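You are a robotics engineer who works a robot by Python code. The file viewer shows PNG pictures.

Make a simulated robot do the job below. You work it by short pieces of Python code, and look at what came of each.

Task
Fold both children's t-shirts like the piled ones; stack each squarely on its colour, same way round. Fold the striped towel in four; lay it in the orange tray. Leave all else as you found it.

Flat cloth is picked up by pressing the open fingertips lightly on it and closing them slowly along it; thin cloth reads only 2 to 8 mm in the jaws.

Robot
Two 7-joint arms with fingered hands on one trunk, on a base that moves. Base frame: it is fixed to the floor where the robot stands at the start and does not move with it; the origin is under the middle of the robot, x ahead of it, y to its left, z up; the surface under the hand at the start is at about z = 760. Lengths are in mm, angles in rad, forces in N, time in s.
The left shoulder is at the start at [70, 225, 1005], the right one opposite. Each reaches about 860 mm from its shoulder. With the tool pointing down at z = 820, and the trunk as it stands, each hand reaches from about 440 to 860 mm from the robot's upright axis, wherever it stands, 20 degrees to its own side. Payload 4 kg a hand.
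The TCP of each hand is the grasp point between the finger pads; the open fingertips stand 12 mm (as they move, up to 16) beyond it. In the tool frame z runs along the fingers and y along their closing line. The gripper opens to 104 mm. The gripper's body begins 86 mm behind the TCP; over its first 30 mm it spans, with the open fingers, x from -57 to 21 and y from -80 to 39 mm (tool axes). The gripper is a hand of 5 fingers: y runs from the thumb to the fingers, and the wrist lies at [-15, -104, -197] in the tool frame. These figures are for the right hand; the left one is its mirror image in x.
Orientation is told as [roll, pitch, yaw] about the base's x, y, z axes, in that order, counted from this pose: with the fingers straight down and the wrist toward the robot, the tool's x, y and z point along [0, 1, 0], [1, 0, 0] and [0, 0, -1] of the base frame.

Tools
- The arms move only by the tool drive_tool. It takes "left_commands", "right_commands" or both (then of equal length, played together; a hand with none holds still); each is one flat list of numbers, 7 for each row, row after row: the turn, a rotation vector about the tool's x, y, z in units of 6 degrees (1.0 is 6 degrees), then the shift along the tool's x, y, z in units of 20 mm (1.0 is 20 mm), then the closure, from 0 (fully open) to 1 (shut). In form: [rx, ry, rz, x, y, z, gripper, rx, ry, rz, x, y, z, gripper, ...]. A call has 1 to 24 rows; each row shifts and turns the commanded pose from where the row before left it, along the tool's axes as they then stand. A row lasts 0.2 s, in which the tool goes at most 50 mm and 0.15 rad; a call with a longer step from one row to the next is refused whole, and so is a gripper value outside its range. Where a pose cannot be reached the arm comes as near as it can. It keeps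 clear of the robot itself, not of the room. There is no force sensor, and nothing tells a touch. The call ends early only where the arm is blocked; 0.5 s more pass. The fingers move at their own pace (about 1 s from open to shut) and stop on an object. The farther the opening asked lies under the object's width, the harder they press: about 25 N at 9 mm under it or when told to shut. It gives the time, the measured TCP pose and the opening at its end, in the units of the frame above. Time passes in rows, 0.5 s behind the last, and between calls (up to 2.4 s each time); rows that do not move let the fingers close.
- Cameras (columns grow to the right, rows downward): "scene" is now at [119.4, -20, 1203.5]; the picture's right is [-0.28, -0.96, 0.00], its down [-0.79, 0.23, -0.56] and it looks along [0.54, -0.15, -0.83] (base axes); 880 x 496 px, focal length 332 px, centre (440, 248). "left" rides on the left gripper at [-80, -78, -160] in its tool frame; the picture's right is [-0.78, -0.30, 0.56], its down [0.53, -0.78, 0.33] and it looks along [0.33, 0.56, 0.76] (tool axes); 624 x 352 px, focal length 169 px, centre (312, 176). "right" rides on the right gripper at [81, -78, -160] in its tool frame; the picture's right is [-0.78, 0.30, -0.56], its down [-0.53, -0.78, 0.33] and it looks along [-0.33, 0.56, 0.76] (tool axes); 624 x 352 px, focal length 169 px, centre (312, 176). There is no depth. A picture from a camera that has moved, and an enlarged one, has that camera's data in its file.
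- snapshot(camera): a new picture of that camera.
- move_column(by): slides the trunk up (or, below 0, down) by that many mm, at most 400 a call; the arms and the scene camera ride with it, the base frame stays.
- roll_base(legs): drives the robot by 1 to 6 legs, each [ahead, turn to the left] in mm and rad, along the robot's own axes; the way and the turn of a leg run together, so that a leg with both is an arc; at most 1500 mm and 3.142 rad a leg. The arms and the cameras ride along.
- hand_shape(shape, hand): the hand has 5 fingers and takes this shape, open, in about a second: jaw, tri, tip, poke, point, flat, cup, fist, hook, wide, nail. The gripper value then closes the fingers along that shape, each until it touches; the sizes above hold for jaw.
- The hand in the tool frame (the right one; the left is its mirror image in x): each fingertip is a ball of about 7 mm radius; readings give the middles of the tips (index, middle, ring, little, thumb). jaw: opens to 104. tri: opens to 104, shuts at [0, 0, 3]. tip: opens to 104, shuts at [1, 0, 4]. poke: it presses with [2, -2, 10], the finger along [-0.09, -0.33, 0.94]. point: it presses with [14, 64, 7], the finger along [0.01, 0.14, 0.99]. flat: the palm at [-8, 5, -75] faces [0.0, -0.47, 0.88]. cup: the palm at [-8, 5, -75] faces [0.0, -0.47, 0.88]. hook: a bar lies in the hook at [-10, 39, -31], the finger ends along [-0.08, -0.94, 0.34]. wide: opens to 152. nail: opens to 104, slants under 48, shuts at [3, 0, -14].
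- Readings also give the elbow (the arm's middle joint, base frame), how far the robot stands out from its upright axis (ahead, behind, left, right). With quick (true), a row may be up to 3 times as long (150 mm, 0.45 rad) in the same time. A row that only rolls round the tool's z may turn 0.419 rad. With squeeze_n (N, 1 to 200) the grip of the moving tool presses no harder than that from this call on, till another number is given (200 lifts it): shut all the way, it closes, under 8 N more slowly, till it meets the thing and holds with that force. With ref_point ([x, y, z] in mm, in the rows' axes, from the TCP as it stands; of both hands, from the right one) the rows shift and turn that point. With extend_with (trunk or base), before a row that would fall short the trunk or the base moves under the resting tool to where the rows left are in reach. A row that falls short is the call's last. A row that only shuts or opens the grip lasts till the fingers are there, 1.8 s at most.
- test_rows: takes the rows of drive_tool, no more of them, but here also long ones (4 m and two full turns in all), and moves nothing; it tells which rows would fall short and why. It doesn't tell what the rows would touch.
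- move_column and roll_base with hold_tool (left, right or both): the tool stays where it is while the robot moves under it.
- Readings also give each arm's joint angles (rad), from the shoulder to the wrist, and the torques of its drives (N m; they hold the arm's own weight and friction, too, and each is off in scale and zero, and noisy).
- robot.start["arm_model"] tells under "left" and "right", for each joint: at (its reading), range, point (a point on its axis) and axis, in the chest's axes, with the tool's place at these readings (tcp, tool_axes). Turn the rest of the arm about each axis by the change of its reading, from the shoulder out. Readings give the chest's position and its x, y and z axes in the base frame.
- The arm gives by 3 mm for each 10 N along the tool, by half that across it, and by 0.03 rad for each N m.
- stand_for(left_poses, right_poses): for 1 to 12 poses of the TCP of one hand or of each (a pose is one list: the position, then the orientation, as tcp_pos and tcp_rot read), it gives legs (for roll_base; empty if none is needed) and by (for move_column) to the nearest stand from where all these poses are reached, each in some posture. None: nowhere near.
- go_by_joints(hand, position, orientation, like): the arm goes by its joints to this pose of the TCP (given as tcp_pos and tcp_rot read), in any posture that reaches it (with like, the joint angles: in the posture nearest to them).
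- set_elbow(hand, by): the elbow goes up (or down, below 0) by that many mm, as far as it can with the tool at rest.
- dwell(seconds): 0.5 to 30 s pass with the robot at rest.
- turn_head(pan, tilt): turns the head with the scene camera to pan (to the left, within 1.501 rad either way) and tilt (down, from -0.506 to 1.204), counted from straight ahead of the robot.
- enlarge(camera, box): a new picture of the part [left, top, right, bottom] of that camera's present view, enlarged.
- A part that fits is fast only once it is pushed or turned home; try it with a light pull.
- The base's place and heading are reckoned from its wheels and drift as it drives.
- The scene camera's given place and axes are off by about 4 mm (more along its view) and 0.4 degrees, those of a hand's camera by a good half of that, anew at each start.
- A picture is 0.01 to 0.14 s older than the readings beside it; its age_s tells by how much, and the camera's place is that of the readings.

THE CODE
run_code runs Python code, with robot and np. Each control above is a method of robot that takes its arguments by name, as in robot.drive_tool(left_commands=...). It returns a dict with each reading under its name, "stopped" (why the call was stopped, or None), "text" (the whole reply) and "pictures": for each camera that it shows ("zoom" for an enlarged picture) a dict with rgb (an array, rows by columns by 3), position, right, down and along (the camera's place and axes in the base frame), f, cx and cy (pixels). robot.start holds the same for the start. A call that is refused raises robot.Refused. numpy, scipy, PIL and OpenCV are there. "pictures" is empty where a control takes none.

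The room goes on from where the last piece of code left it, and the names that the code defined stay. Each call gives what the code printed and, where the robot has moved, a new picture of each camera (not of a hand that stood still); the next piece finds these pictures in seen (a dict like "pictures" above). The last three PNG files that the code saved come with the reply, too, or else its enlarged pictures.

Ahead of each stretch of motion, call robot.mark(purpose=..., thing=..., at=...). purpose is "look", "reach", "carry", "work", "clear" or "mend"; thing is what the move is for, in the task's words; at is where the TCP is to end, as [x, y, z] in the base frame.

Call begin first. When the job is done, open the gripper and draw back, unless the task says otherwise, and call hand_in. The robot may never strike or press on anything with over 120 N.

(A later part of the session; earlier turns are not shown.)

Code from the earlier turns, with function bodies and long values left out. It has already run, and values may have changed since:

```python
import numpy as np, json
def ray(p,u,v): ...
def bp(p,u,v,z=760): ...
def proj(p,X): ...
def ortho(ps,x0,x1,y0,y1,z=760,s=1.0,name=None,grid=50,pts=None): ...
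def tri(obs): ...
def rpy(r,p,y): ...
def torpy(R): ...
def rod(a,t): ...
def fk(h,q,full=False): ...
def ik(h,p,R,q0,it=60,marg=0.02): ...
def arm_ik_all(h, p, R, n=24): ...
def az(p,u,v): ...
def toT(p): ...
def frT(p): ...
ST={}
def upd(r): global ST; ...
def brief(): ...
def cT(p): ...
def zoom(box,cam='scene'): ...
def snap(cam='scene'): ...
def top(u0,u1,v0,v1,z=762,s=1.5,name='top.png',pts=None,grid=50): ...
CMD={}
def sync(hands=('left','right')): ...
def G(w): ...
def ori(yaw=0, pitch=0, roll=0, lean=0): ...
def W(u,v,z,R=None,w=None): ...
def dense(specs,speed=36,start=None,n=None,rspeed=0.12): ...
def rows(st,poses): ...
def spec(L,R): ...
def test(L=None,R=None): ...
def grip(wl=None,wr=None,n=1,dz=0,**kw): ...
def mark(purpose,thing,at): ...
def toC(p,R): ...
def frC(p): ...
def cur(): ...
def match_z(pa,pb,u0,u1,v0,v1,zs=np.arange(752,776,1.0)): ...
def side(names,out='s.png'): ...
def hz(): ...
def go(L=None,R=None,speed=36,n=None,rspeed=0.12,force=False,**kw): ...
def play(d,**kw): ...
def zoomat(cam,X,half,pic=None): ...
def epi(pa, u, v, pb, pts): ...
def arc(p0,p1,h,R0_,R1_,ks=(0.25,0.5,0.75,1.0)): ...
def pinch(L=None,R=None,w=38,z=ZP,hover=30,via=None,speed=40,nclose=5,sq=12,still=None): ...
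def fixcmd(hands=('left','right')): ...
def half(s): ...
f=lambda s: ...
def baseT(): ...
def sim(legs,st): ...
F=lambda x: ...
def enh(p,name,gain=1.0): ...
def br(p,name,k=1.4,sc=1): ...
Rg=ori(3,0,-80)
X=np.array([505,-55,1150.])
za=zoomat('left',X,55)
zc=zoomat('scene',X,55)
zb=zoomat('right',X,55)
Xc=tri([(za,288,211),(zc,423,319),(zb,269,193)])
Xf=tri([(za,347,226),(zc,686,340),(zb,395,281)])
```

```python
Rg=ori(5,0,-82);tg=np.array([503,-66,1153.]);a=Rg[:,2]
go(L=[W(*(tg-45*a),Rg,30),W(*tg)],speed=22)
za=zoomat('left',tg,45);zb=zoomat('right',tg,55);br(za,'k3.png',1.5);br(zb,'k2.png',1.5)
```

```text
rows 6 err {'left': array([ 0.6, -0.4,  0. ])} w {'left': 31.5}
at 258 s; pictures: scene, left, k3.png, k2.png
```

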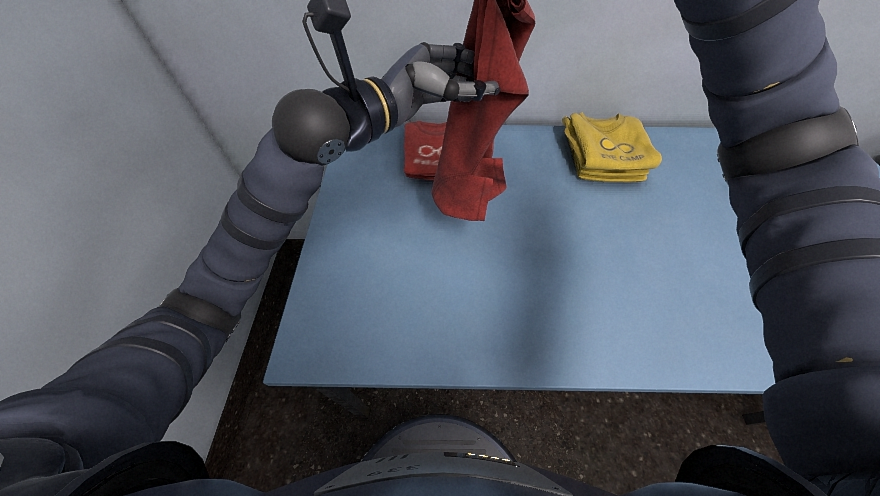

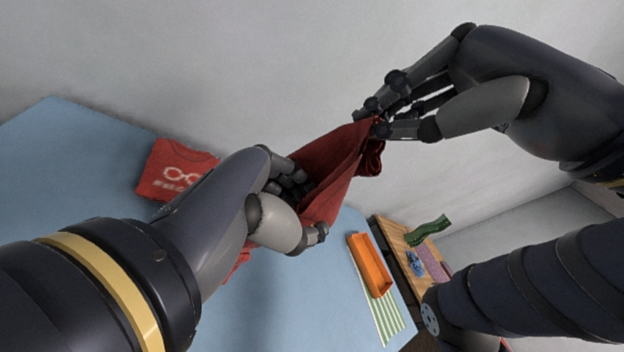

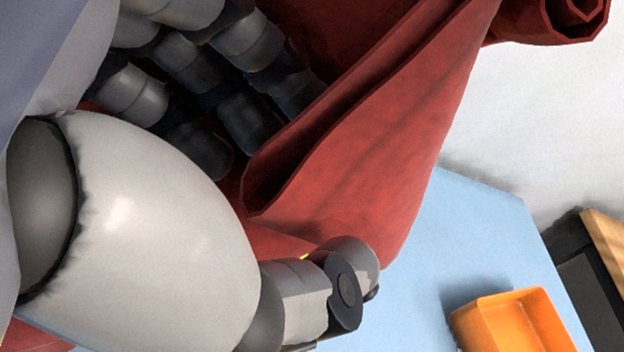

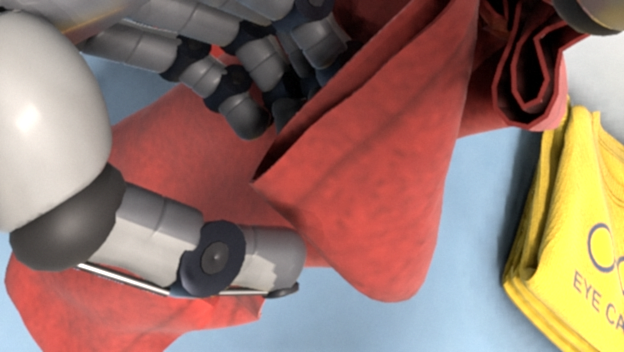

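```python
X=tri([(za,248,218),(zb,252,184)]);print(X,Rg.T@(X[0]-tg))
go(L=[W(*(tg+3*a+[3,0,0]),w=14),W(*(tg+3*a+[3,0,0]),w=0)],n=3,squeeze_n=14)
mark("work","red t-shirt",[520,40,1320])
go([W(510,-50,1305,ori(-5,0,-65))],[W(545,-55,1385,ori(25,-45))],speed=34)
za=zoomat('left',CMD['left']['p'],60);br(za,'k3.png',1.5)
```

```text
(array([ 497.3,  -53.6, 1138.9]), array([0.5, 0.5])) [ 15.75109872  -4.59757857 -10.76220982]
rows 3 err {'left': array([0.3, 0.1, 0.2])} w {'left': 12.3}
rows 6 err {'left': array([-0.2,  0.2,  0.4]), 'right': array([-0.3, -1.3,  0.7])} w {'left': 4.0, 'right': 0.0}
at 264 s; pictures: scene, right, left, k3.png
```

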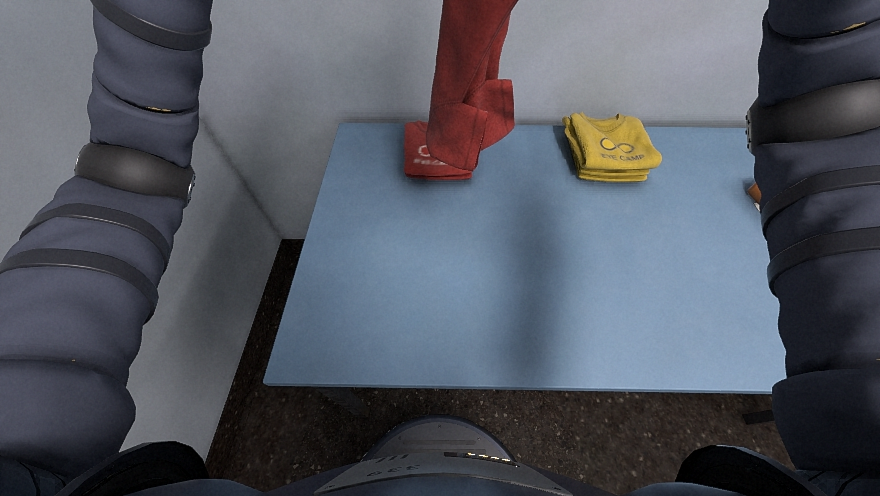

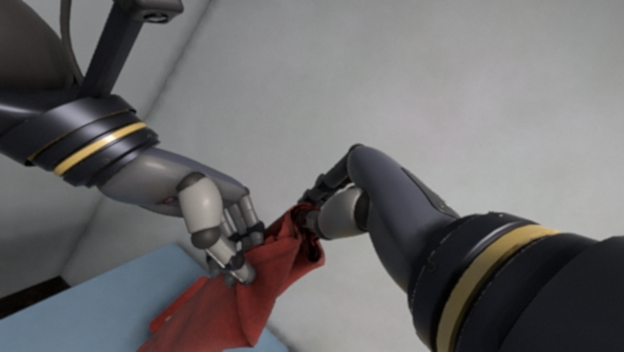

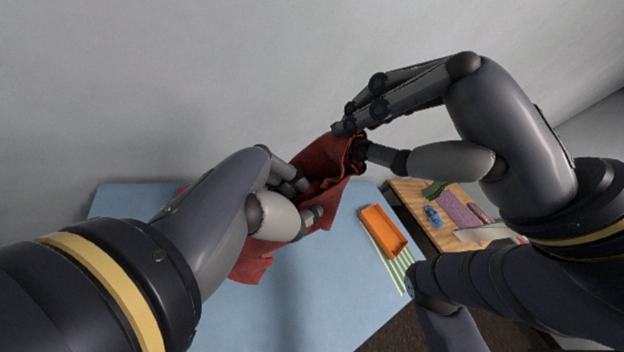

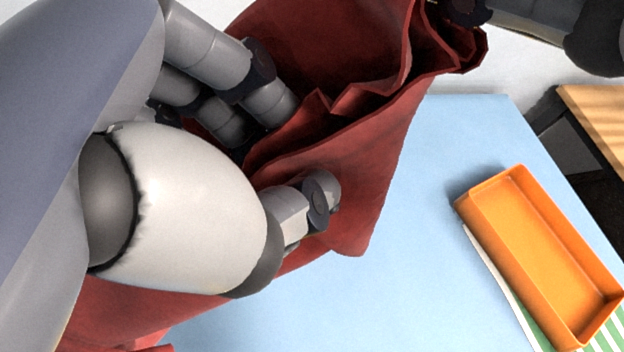

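```python
go([W(512,0,1325,ori(-15,-10,-45)),W(515,30,1335,ori(-25,-25,-15))],[W(535,-70,1355,ori(30,-35)),W(520,-45,1295,ori(35,-25,20))],speed=26)
go(R=[W(520,-47,1292,w=45),W(505,-100,1290,w=55),W(500,-230,1180,ori(20,-10,50)),W(520,-200,1040,ori(10,0,75),40)],speed=36)
```

```text
rows 10 err {'left': array([ 0.2,  0.9, -0.6]), 'right': array([-0.3, -1. ,  0.5])} w {'left': 3.2, 'right': 0.0}
rows 12 err {'right': array([-1.2, -1.1, -0.2])} w {'right': 39.9}
at 270 s; pictures: scene, right, left
```

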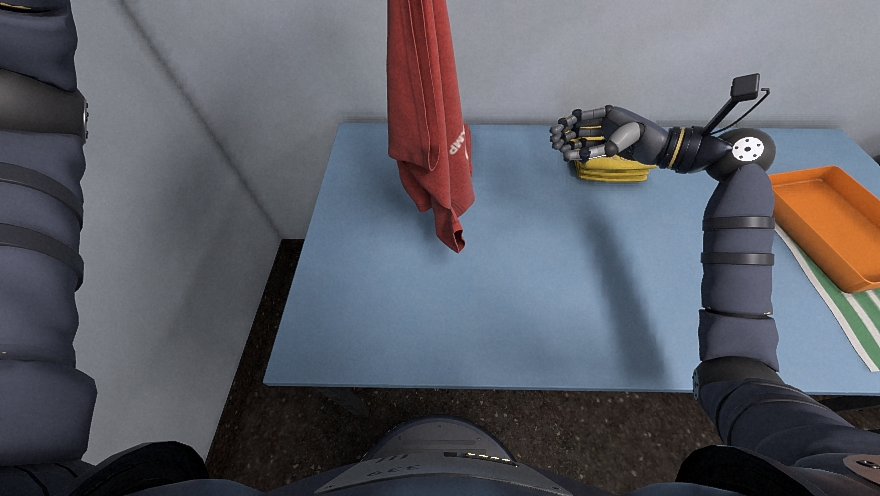

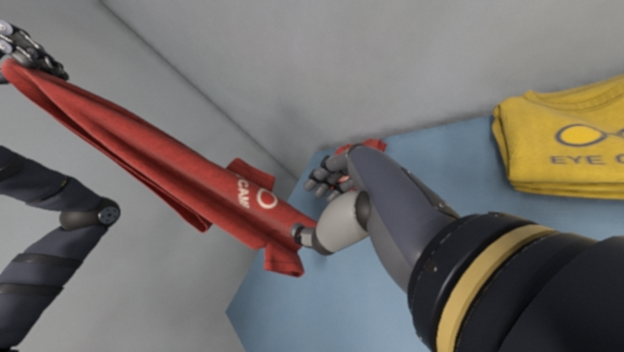

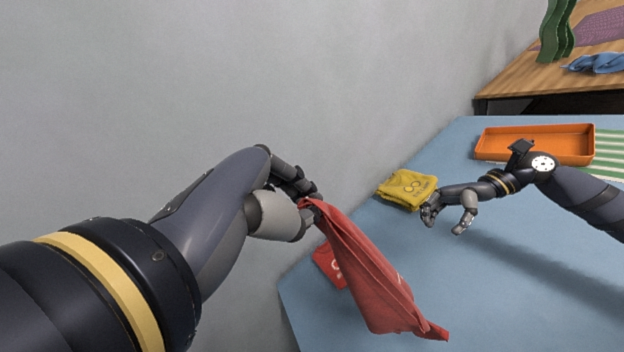

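```python
X=np.array([515,20,1030.])
zc=zoomat('scene',X,200);zb=zoomat('right',X,190);br(zc,'k.png',1.4);br(zb,'k2.png',1.5,1.5);print(ST['left_gripper_width'])
```

```text
3.4
at 274 s; pictures: k.png, k2.png
```

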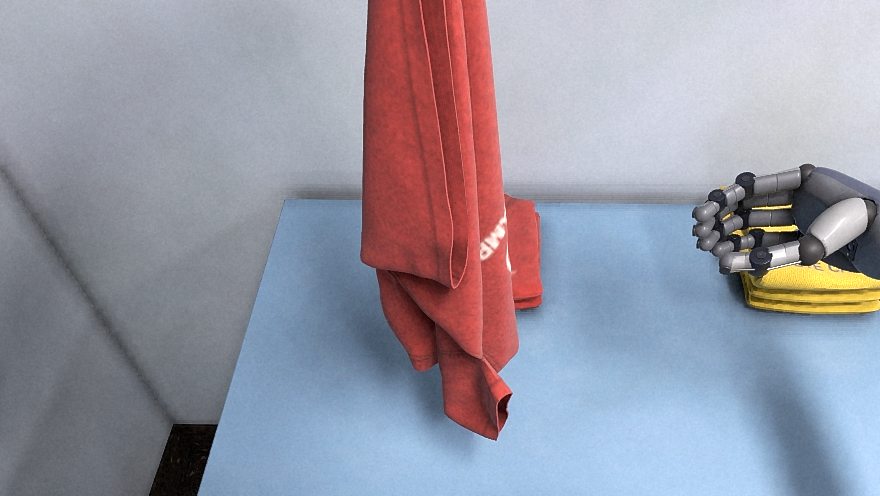

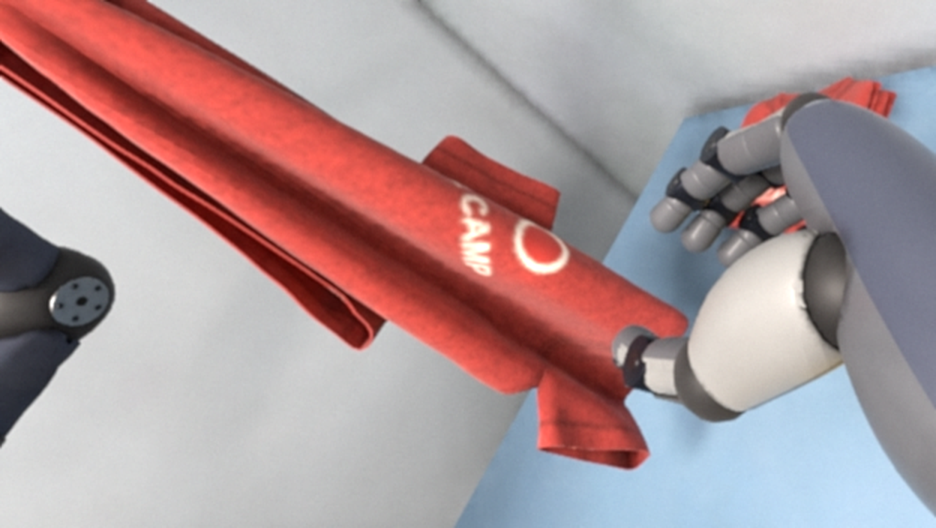

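```python
X=tri([(zc,454,288),(zb,360/1.5,348/1.5)]);print(X)
X=X[0]
zc=zoomat('scene',X,60);zb=zoomat('right',X,60);za=zoomat('left',X,80);br(zc,'k.png',1.4);br(zb,'k2.png',1.5);br(za,'k3.png',1.4)
```

```text
(array([ 438.4,    8. , 1060.7]), array([1.6, 1.6]))
at 275 s; pictures: k.png, k2.png, k3.png
```

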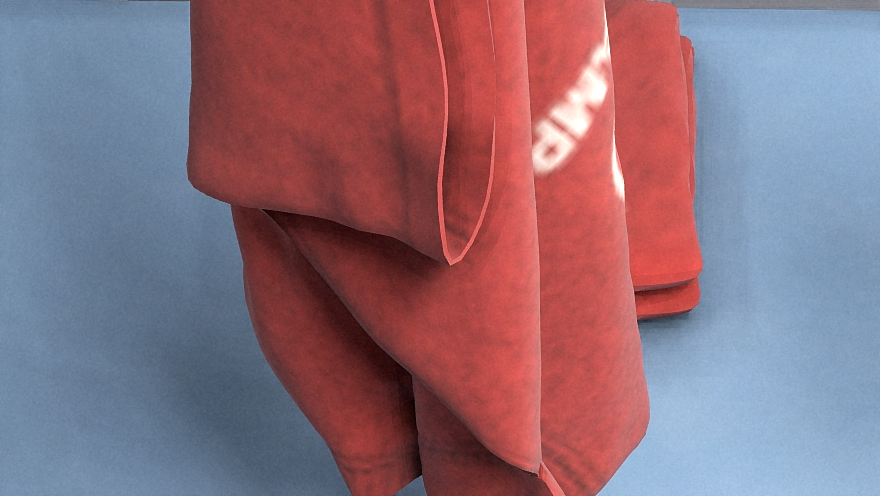

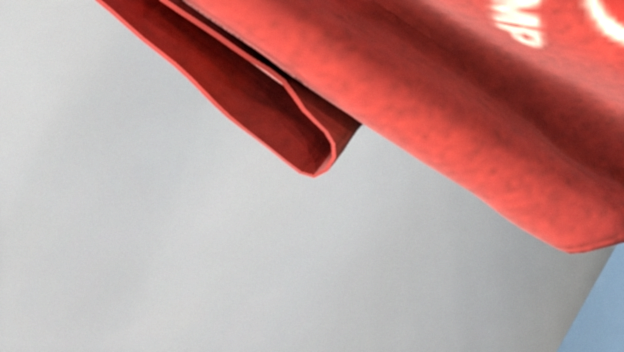

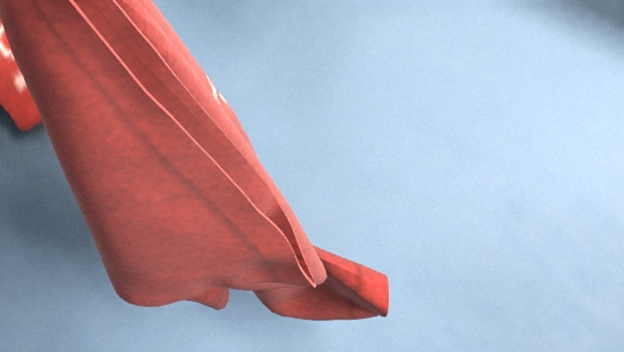

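```python
print('corner',tri([(zc,451,264),(zb,314,176),(za,314,287)]))
print('fold',tri([(zc,190,182),(za,122,297)]))
print('stitch',tri([(zc,406,240),(za,278,283)]))
print('near edge',epi(zb,240,125,zc,[(451,264),(441,210),(445,120),(440,40),(432,0)]))
print('far edge',epi(zb,290,90,zc,[(451,264),(475,230),(492,170),(496,80),(490,0)]))
print('armpit',tri([(zc,537,472),(zb,570,252)]))
print('P',tri([(zc,540,165),(zb,535,40)]))
```

```text
corner (array([ 437.2,    9.1, 1059.4]), array([3.4, 2.4, 2.8]))
fold (array([ 495.3,   81. , 1032.9]), array([2.6, 2.6]))
stitch (array([ 447.4,   19.5, 1055.3]), array([2.3, 2.3]))
near edge (array([ 443.6,    6.6, 1090.7]), np.float64(0.0), array([444.31034483, 135.51724138]))
far edge (array([ 459.5,   -4.9, 1087.6]), np.float64(0.0), array([495.03448276, 101.72413793]))
armpit (array([451.2, -14.5, 969.7]), array([3.2, 3.2]))
P (array([ 510.4,  -16. , 1029.6]), array([2.6, 2.6]))
at 275 s; pictures: none, as the robot has not moved
```

```python
mark("reach","red t-shirt",[468,-18,1072])
go([W(520,30,1335,ori(10,-25,-15))],[W(462,-115,1072,ori(-5,0,85),32)],speed=22)
```

```text
rows 7 err {'left': array([0.6, 0.5, 0.5]), 'right': array([-0.8, -0.5,  0.4])} w {'left': 3.4, 'right': 32.7}
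at 278 s; pictures: scene, right, left
```

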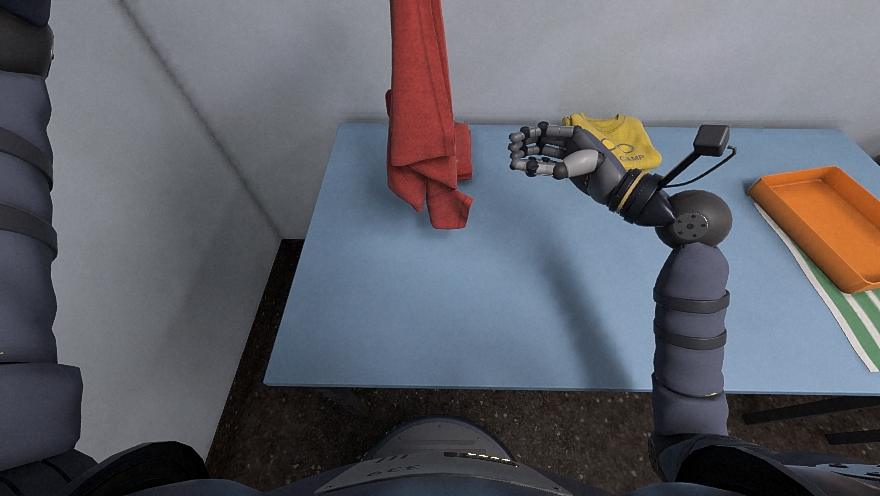

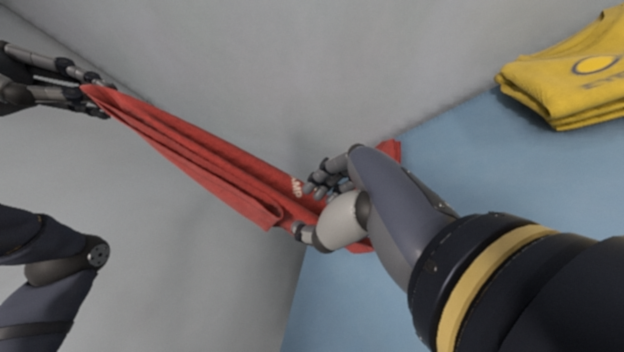

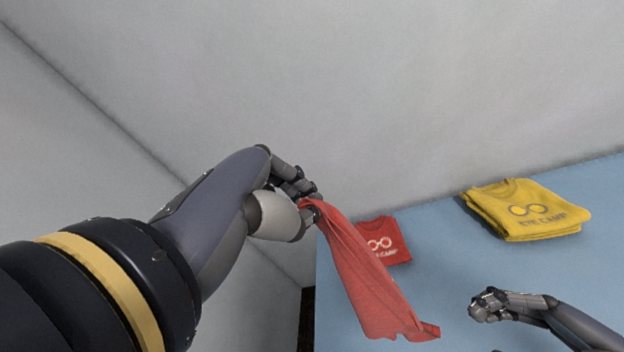

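```python
X=np.array([470,-30,1062.])
zc=zoomat('scene',X,55);zb=zoomat('right',X,50);za=zoomat('left',X,70);br(zc,'k.png',1.4);br(zb,'k2.png',1.5);br(za,'k3.png',1.4)
```

```text
at 279 s; pictures: k.png, k2.png, k3.png
```

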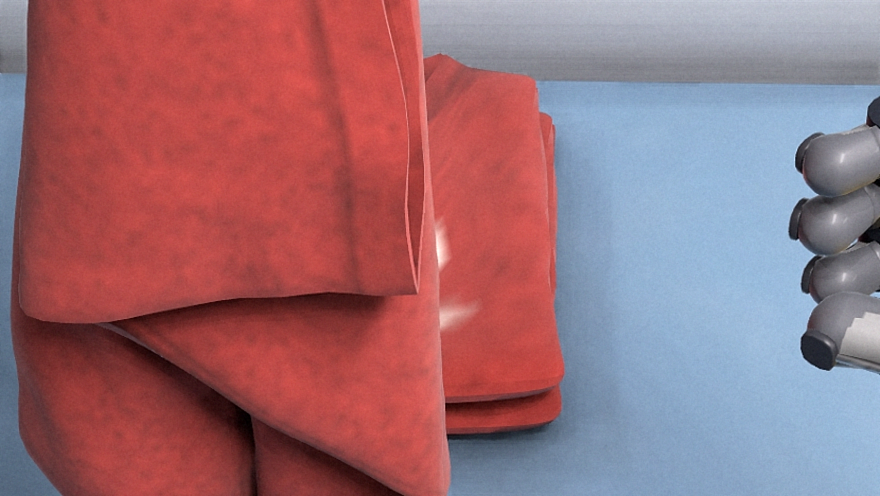

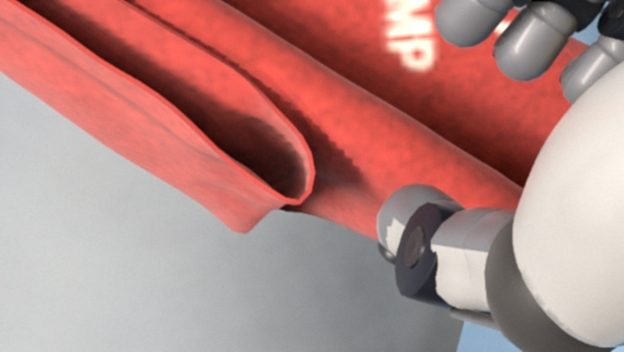

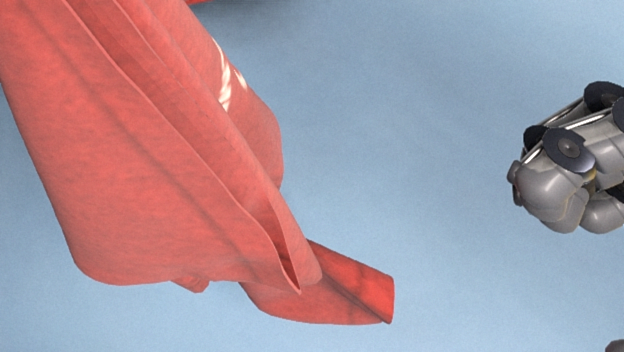

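```python
print('corner',tri([(zc,418,293),(zb,298,203),(za,300,292)]))
print('fold',tri([(zc,25,312),(zb,243,232)]))
ne=[(418,293),(407,250),(406,200),(408,130),(398,60),(383,0)];fe=[(418,293),(421,240),(424,180),(422,100),(415,0)]
for uv in [(265,183),(215,150),(165,100)]: print('near',epi(zb,*uv,zc,ne)[:2])
for uv in [(310,165),(285,120),(235,70)]: print('far',epi(zb,*uv,zc,fe)[:2])
for uv in [(340,100),(400,135),(300,70)]: print('lobe',epi(zb,*uv,zc,[(426,100),(430,200),(437,260),(443,380),(448,490)])[:2])
```

```text
corner (array([ 462.2,  -22.4, 1059.7]), array([2.4, 2.6, 2. ]))
fold (array([ 479.5,   67.3, 1037.6]), array([0.5, 0.5]))
near (array([ 465.3,  -21.3, 1072.4]), np.float64(0.0))
near (array([ 466.5,  -21.1, 1089.7]), np.float64(0.0))
near (array([ 472.7,  -19.1, 1108. ]), np.float64(0.0))
far (array([ 475. ,  -24.9, 1063.2]), np.float64(0.0))
far (array([ 482.8,  -25.2, 1076. ]), np.float64(0.0))
far (array([ 488.7,  -24. , 1095.7]), np.float64(0.0))
lobe (array([ 496.7,  -27.1, 1062.9]), np.float64(0.1))
lobe (array([ 496.4,  -29.3, 1040.7]), np.float64(0.1))
lobe (array([ 498.8,  -26.1, 1078.5]), np.float64(0.2))
at 279 s; pictures: none, as the robot has not moved
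```

```python
Rg=ori(-6,0,85);tg=np.array([469,-8,1066.]);a=Rg[:,2]
go(R=[W(*(tg-40*a),Rg,28),W(*tg)],speed=22)
zb=zoomat('right',tg,45);za=zoomat('left',tg,55);br(za,'k3.png',1.5);br(zb,'k2.png',1.5)
```

```text
rows 6 err {'right': array([-0.4, -0.5,  0.4])} w {'right': 29.3}
at 282 s; pictures: scene, right, k3.png, k2.png
```

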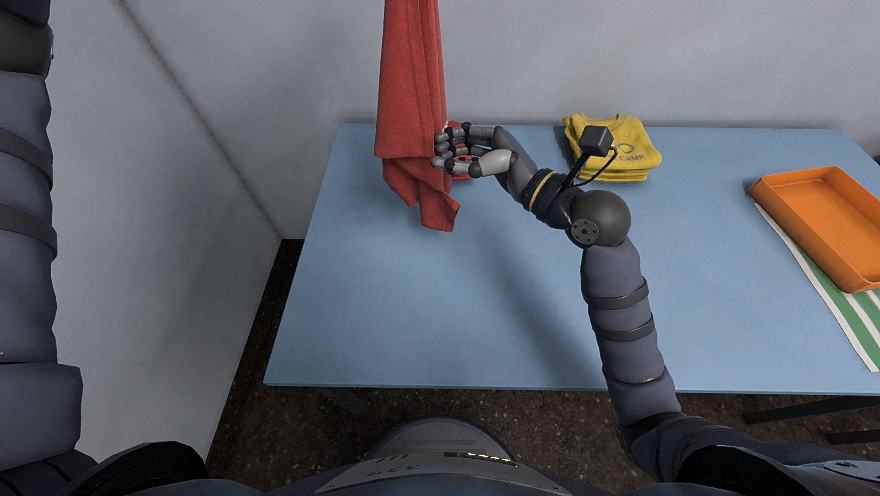

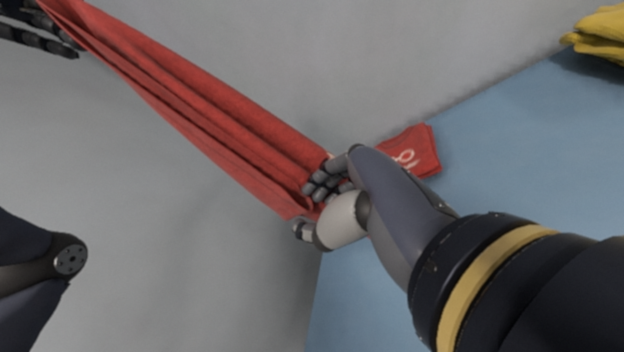

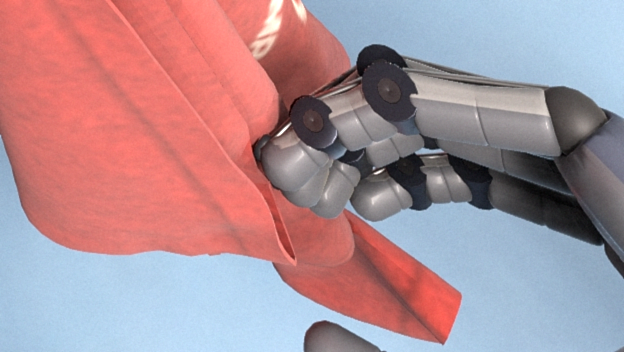

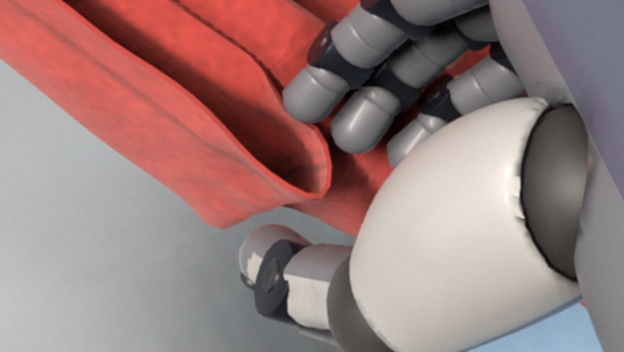

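```python
zc=zoomat('scene',tg,45);br(zc,'k.png',1.4)
X=tri([(za,296,264),(zb,322,196)]);print(X,Rg.T@(X[0]-tg))
fe=[(296,264),(287,225),(272,190),(255,150),(225,100)]
for uv in [(330,165),(315,125),(270,80)]:
    X=epi(zb,*uv,za,fe);print('far',X[:2],Rg.T@(X[0]-tg))
print(ST['right_fingertips'])
```

```text
(array([ 4.6740e+02, -5.0000e-01,  1.0579e+03]), array([2.3, 2.3])) [-7.43366626 -2.37519851  7.96988319]
far (array([4.8080e+02, 8.0000e-01, 1.0568e+03]), np.float64(0.0)) [-8.29472121 10.81550789 10.74906457]
far (array([ 489.8,    1.8, 1064.6]), np.float64(0.0)) [-0.35573197 19.66167648 11.99716352]
far (array([ 494.6,    3.1, 1082.1]), np.float64(0.0)) [17.23408626 24.29949458 12.25972406]
[[6.6, 20.7, 4.0], [-11.3, 21.1, 3.8], [-27.7, 22.5, -0.1], [-43.6, 24.4, -12.3], [0.4, -22.4, 2.5]]
at 285 s; pictures: k.png
```

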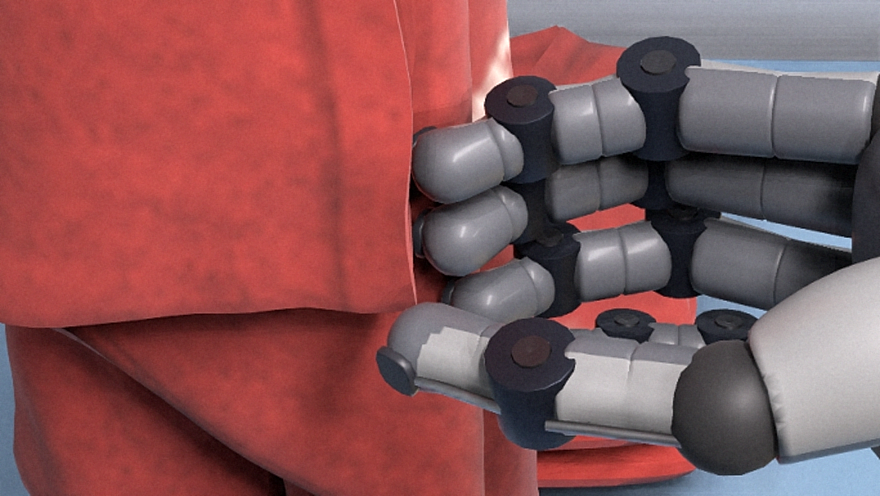

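```python
tg=np.array([470,-6,1050.])
go(R=[W(*tg)],n=3)
zb=zoomat('right',tg,45);za=zoomat('left',tg,55);br(za,'k3.png',1.5);br(zb,'k2.png',1.5);zc=zoomat('scene',tg,45);br(zc,'k.png',1.4)
```

```text
rows 3 err {'right': array([-0. , -0.8,  0.2])} w {'right': 29.3}
at 288 s; pictures: scene, right, k3.png, k2.png, k.png
```

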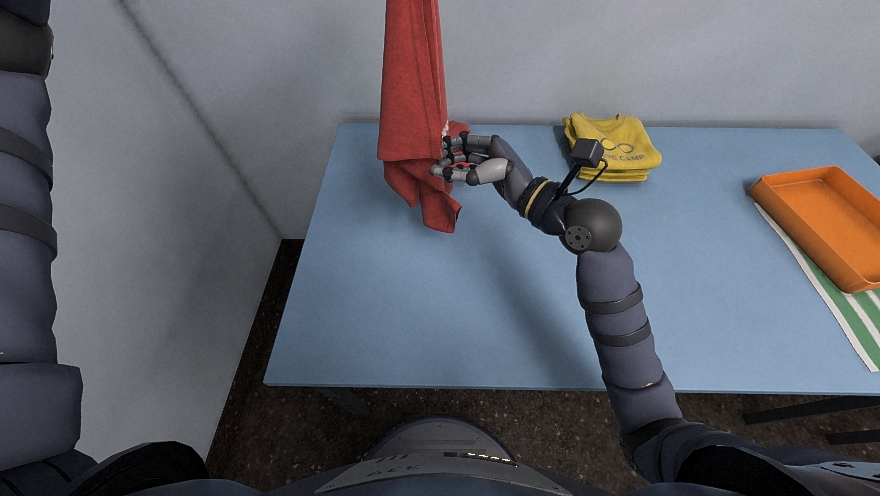

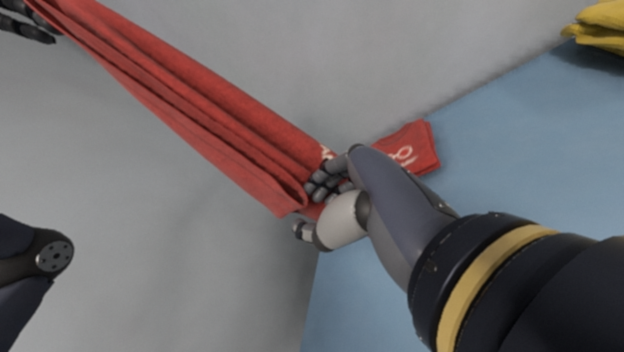

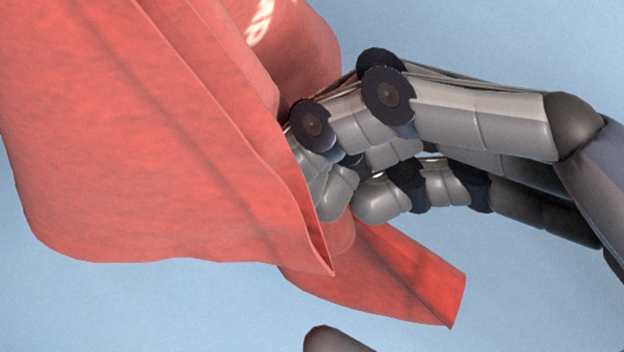

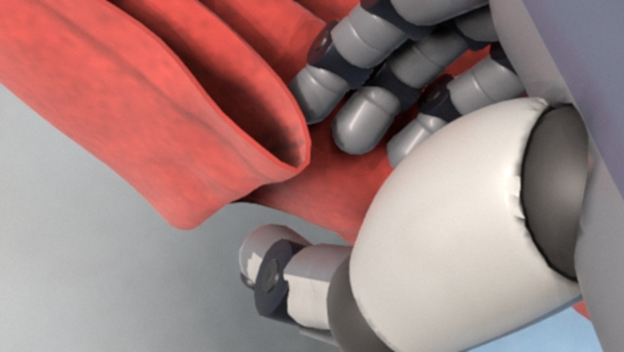

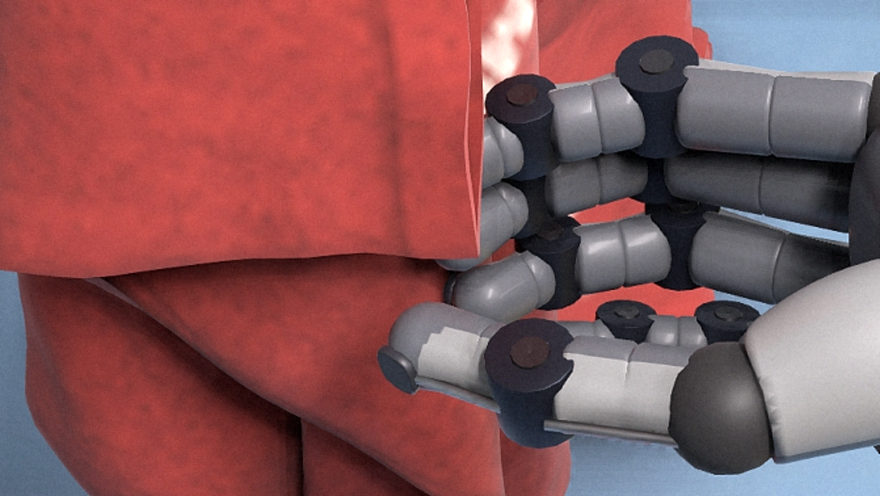

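```python
go(R=[W(465,-4,1058,w=24),W(463,0,1067,w=20)],n=3)
zb=zoomat('right',CMD['right']['p'],45);br(zb,'k2.png',1.5)
grip(wr=0,n=2,squeeze_n=14)
za=zoomat('left',CMD['right']['p'],55);br(za,'k3.png',1.5);zc=zoomat('scene',CMD['right']['p'],45);br(zc,'k.png',1.4)
```

```text
rows 3 err {'right': array([ 0.4, -1.1,  0.1])} w {'right': 20.3}
rows 2 err {'right': array([ 0.2, -0.9, -0.2])} w {'right': 6.1}
at 292 s; pictures: scene, right, k2.png, k3.png, k.png
```

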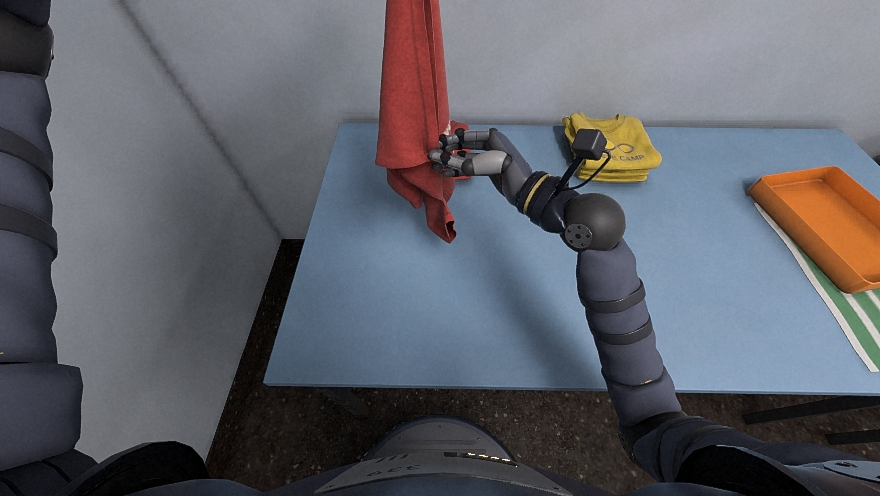

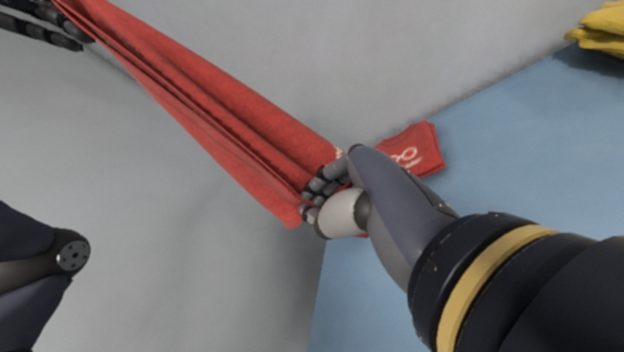

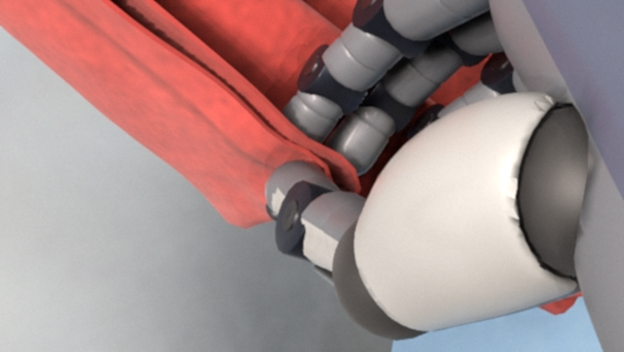

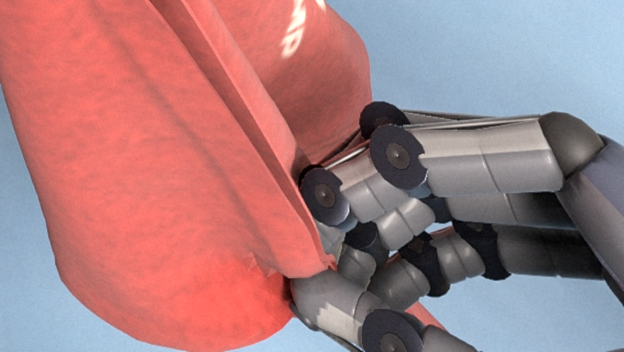

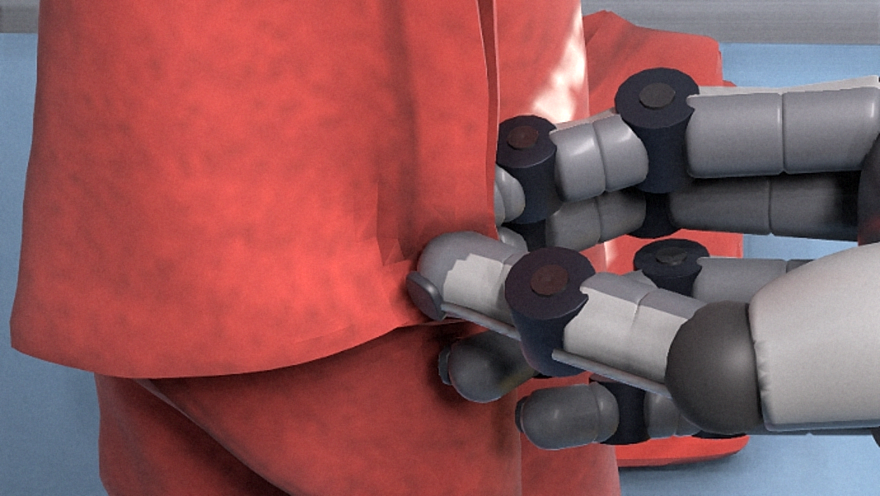

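```python
c=-8
Lw=[W(490,75,1300,ori(0,-25,-10)),W(450,c+137,1240,ori(-15,-25,0))]
Rw=[W(450,-95,1105,ori(5,-12,50)),W(450,c-137,1240,ori(15,-25,0))]
d=dense(spec(Lw,Rw),28)
print([round(np.linalg.norm(a['p']-b['p'])) for a,b in zip(d['left'],d['right'])])
mark("work","red t-shirt",[450,c+137,1240])
go(Lw,Rw,speed=28)
```

```text
[274, 270, 267, 265, 264, 262, 260, 259, 258, 258, 260, 264, 270, 274]
rows 14 err {'left': array([0.2, 0.5, 0.3]), 'right': array([-0.3, -1.1,  0.6])} w {'left': 3.4, 'right': 4.2}
at 295 s; pictures: scene, right, left
```

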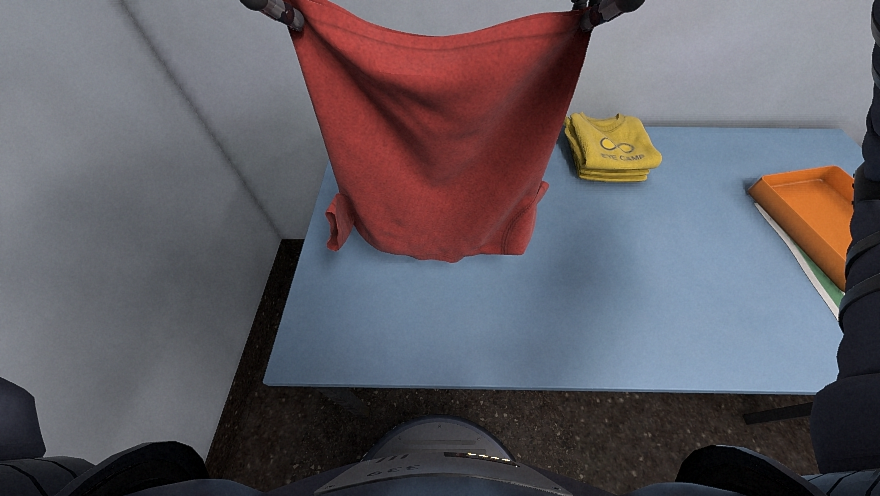

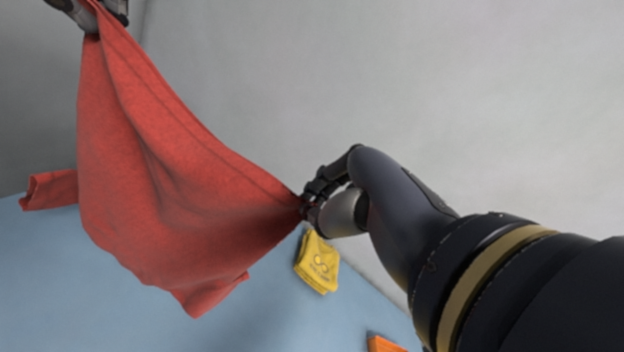

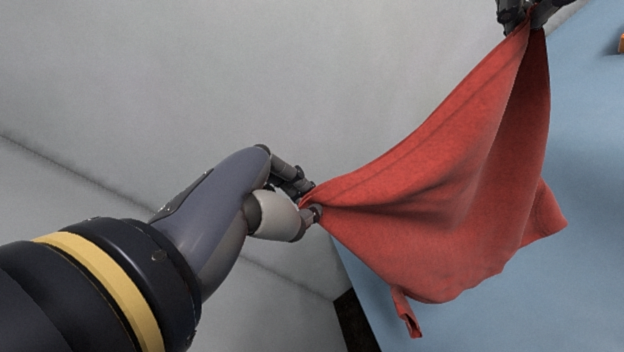

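```python
go([W(450,c+146,1240)],[W(450,c-146,1240)],n=3)
```

```text
rows 3 err {'left': array([ 0.1, -0.2, -0.2]), 'right': array([-0.5, -1.2, -0.5])} w {'left': 3.4, 'right': 4.2}
at 300 s; pictures: scene, right, left
```

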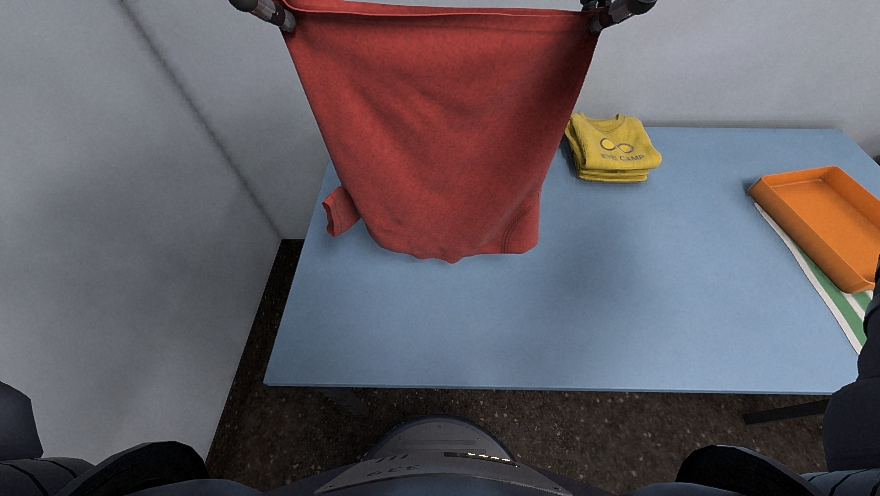

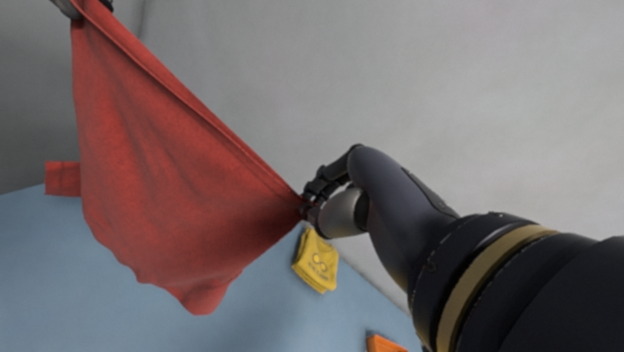

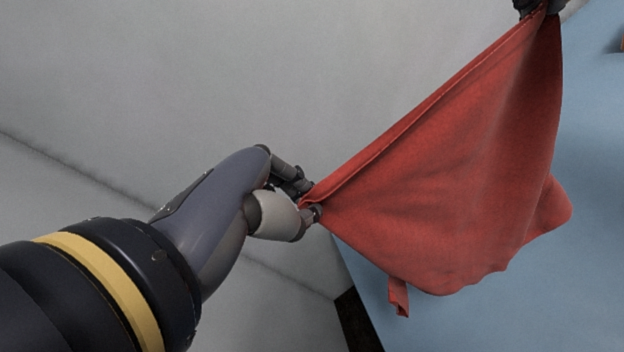

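```python
zc=snap();br(zc,'k.png',1.3)
za=zoomat('left',[450,c+40,900],190);zb=zoomat('right',[450,c-20,900],210);br(za,'k3.png',1.4);br(zb,'k2.png',1.4)
```

```text
at 301 s; pictures: k.png, k3.png, k2.png
```

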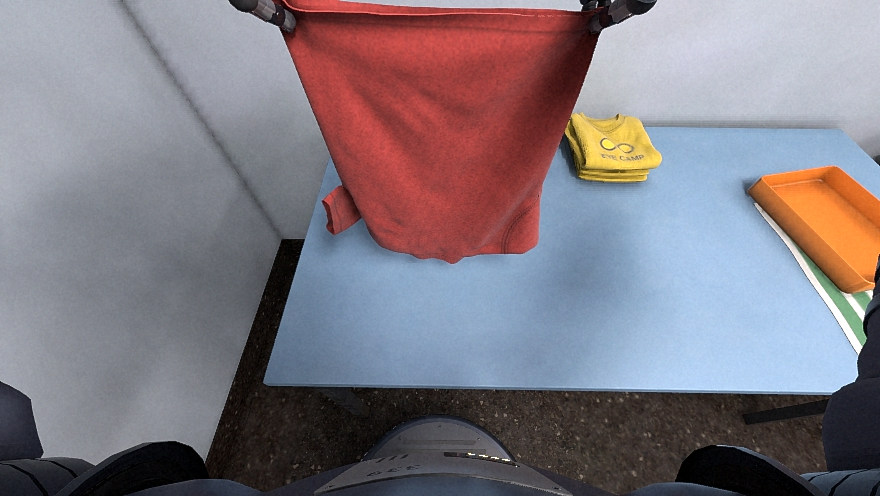

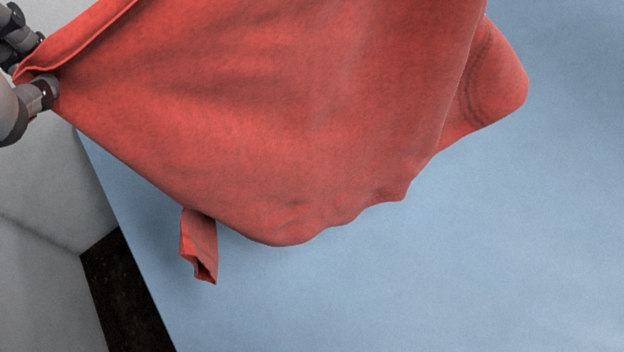

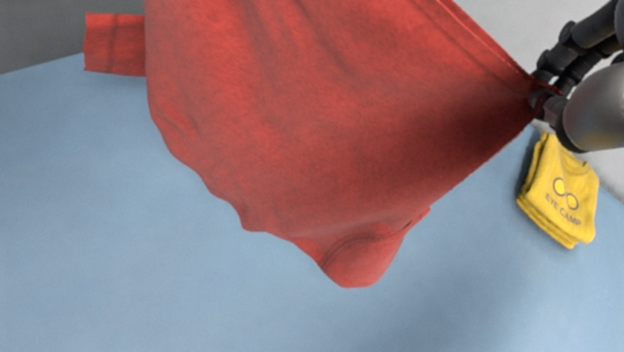

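```python
print(tri([(zc,455,262),(za,403,200),(zb,247,230)]))
f=lambda s:[W(280,c+s*144,1232,ori(-s*40,-5)),W(222,c+s*144,1200,ori(-s*47,0))]
g=lambda s:[W(280,c+s*144,1143,ori(-s*55,0)),W(355,c+s*144,1066,ori(-s*50,0)),W(488,c+s*145,943,ori(-s*28,0)),W(662,c+s*146,790,ori(0,0))]
test(f(1)+g(1),f(-1)+g(-1))
mark("work","red t-shirt",[665,c+146,778])
go(f(1),f(-1),speed=26)
go(g(1),g(-1),speed=30)
p,zz=top(180,740,-310,290,s=1.5)
```

```text
(array([432.7, -34.3, 822.5]), array([5.4, 4.4, 2.2]))
every row is in reach
left fingertips at the last pose, as now bent (base frame): [[644.0, 232.0, 786.0], [638.0, 250.0, 787.0], [632.0, 266.0, 790.0], [631.0, 281.0, 802.0], [630.0, 236.0, 789.0]]
right fingertips at the last pose, as now bent (base frame): [[684.0, -46.0, 786.0], [687.0, -63.0, 787.0], [684.0, -81.0, 790.0], [689.0, -95.0, 802.0], [674.0, -54.0, 789.0]]
rows 11 err {'left': array([-0. ,  0.1, -0.7]), 'right': array([-0.7, -0.7, -0.6])} w {'left': 3.6, 'right': 4.2}
rows 22 err {'left': array([-0.2,  1. ,  0.1]), 'right': array([-0.2, -1. ,  0. ])} w {'left': 3.6, 'right': 4.2}
at 309 s; pictures: scene, right, left, top.png
```

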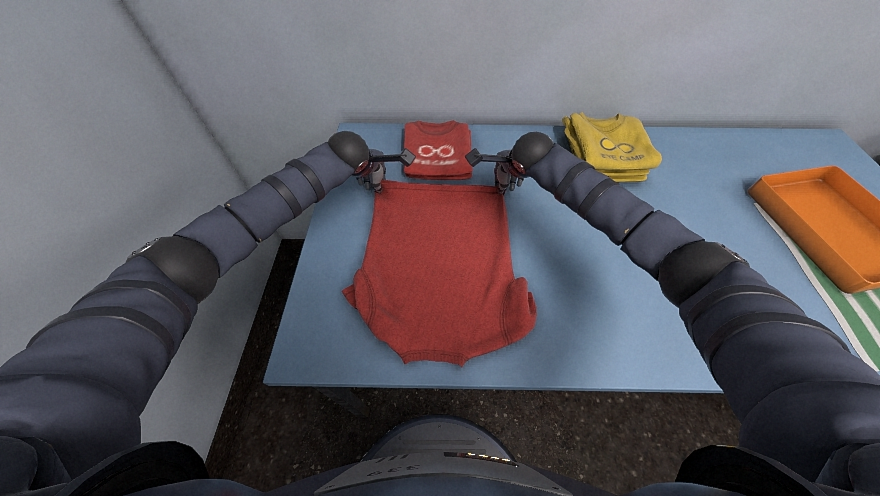

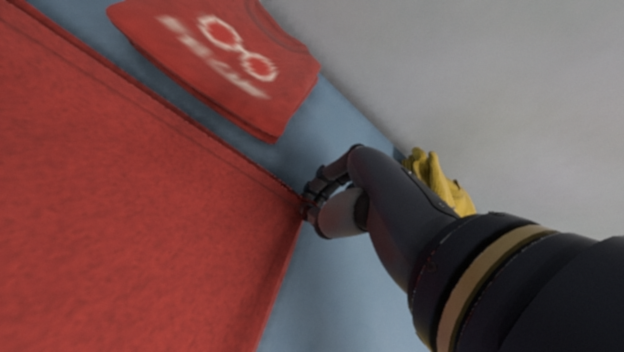

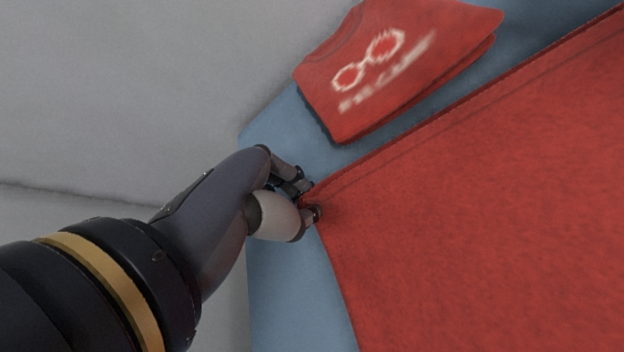

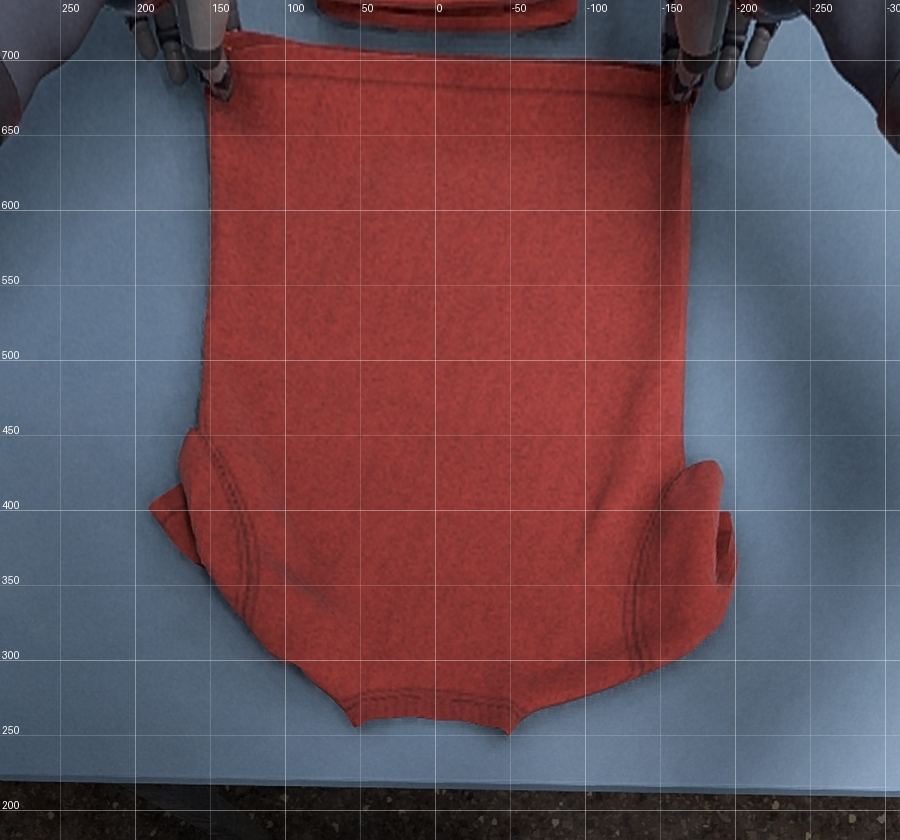

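```python
mark("clear","red t-shirt",[470,230,880])
f=lambda s:[W(666,c+s*146,777)]
go(f(1),f(-1),n=2)
f=lambda s:[W(669,c+s*147,780,w=28),W(670,c+s*150,808,w=36),W(500,c+s*265,880,ori(-s*65))]
go(f(1),f(-1),speed=34)
p,zz=top(180,740,-310,290,s=1.5)
za=zoomat('left',[380,140,770],100);zb=zoomat('right',[380,-170,770],100);br(za,'k3.png',1.5);br(zb,'k2.png',1.5)
```

```text
rows 2 err {'left': array([-0.1,  0.9, -0.4]), 'right': array([-0.6, -1.6,  0.4])} w {'left': 3.6, 'right': 4.2}
rows 12 err {'left': array([-0.2,  0.7, -0.4]), 'right': array([-0.5, -1. , -0.3])} w {'left': 36.3, 'right': 35.7}
at 313 s; pictures: scene, right, left, top.png, k3.png, k2.png
```

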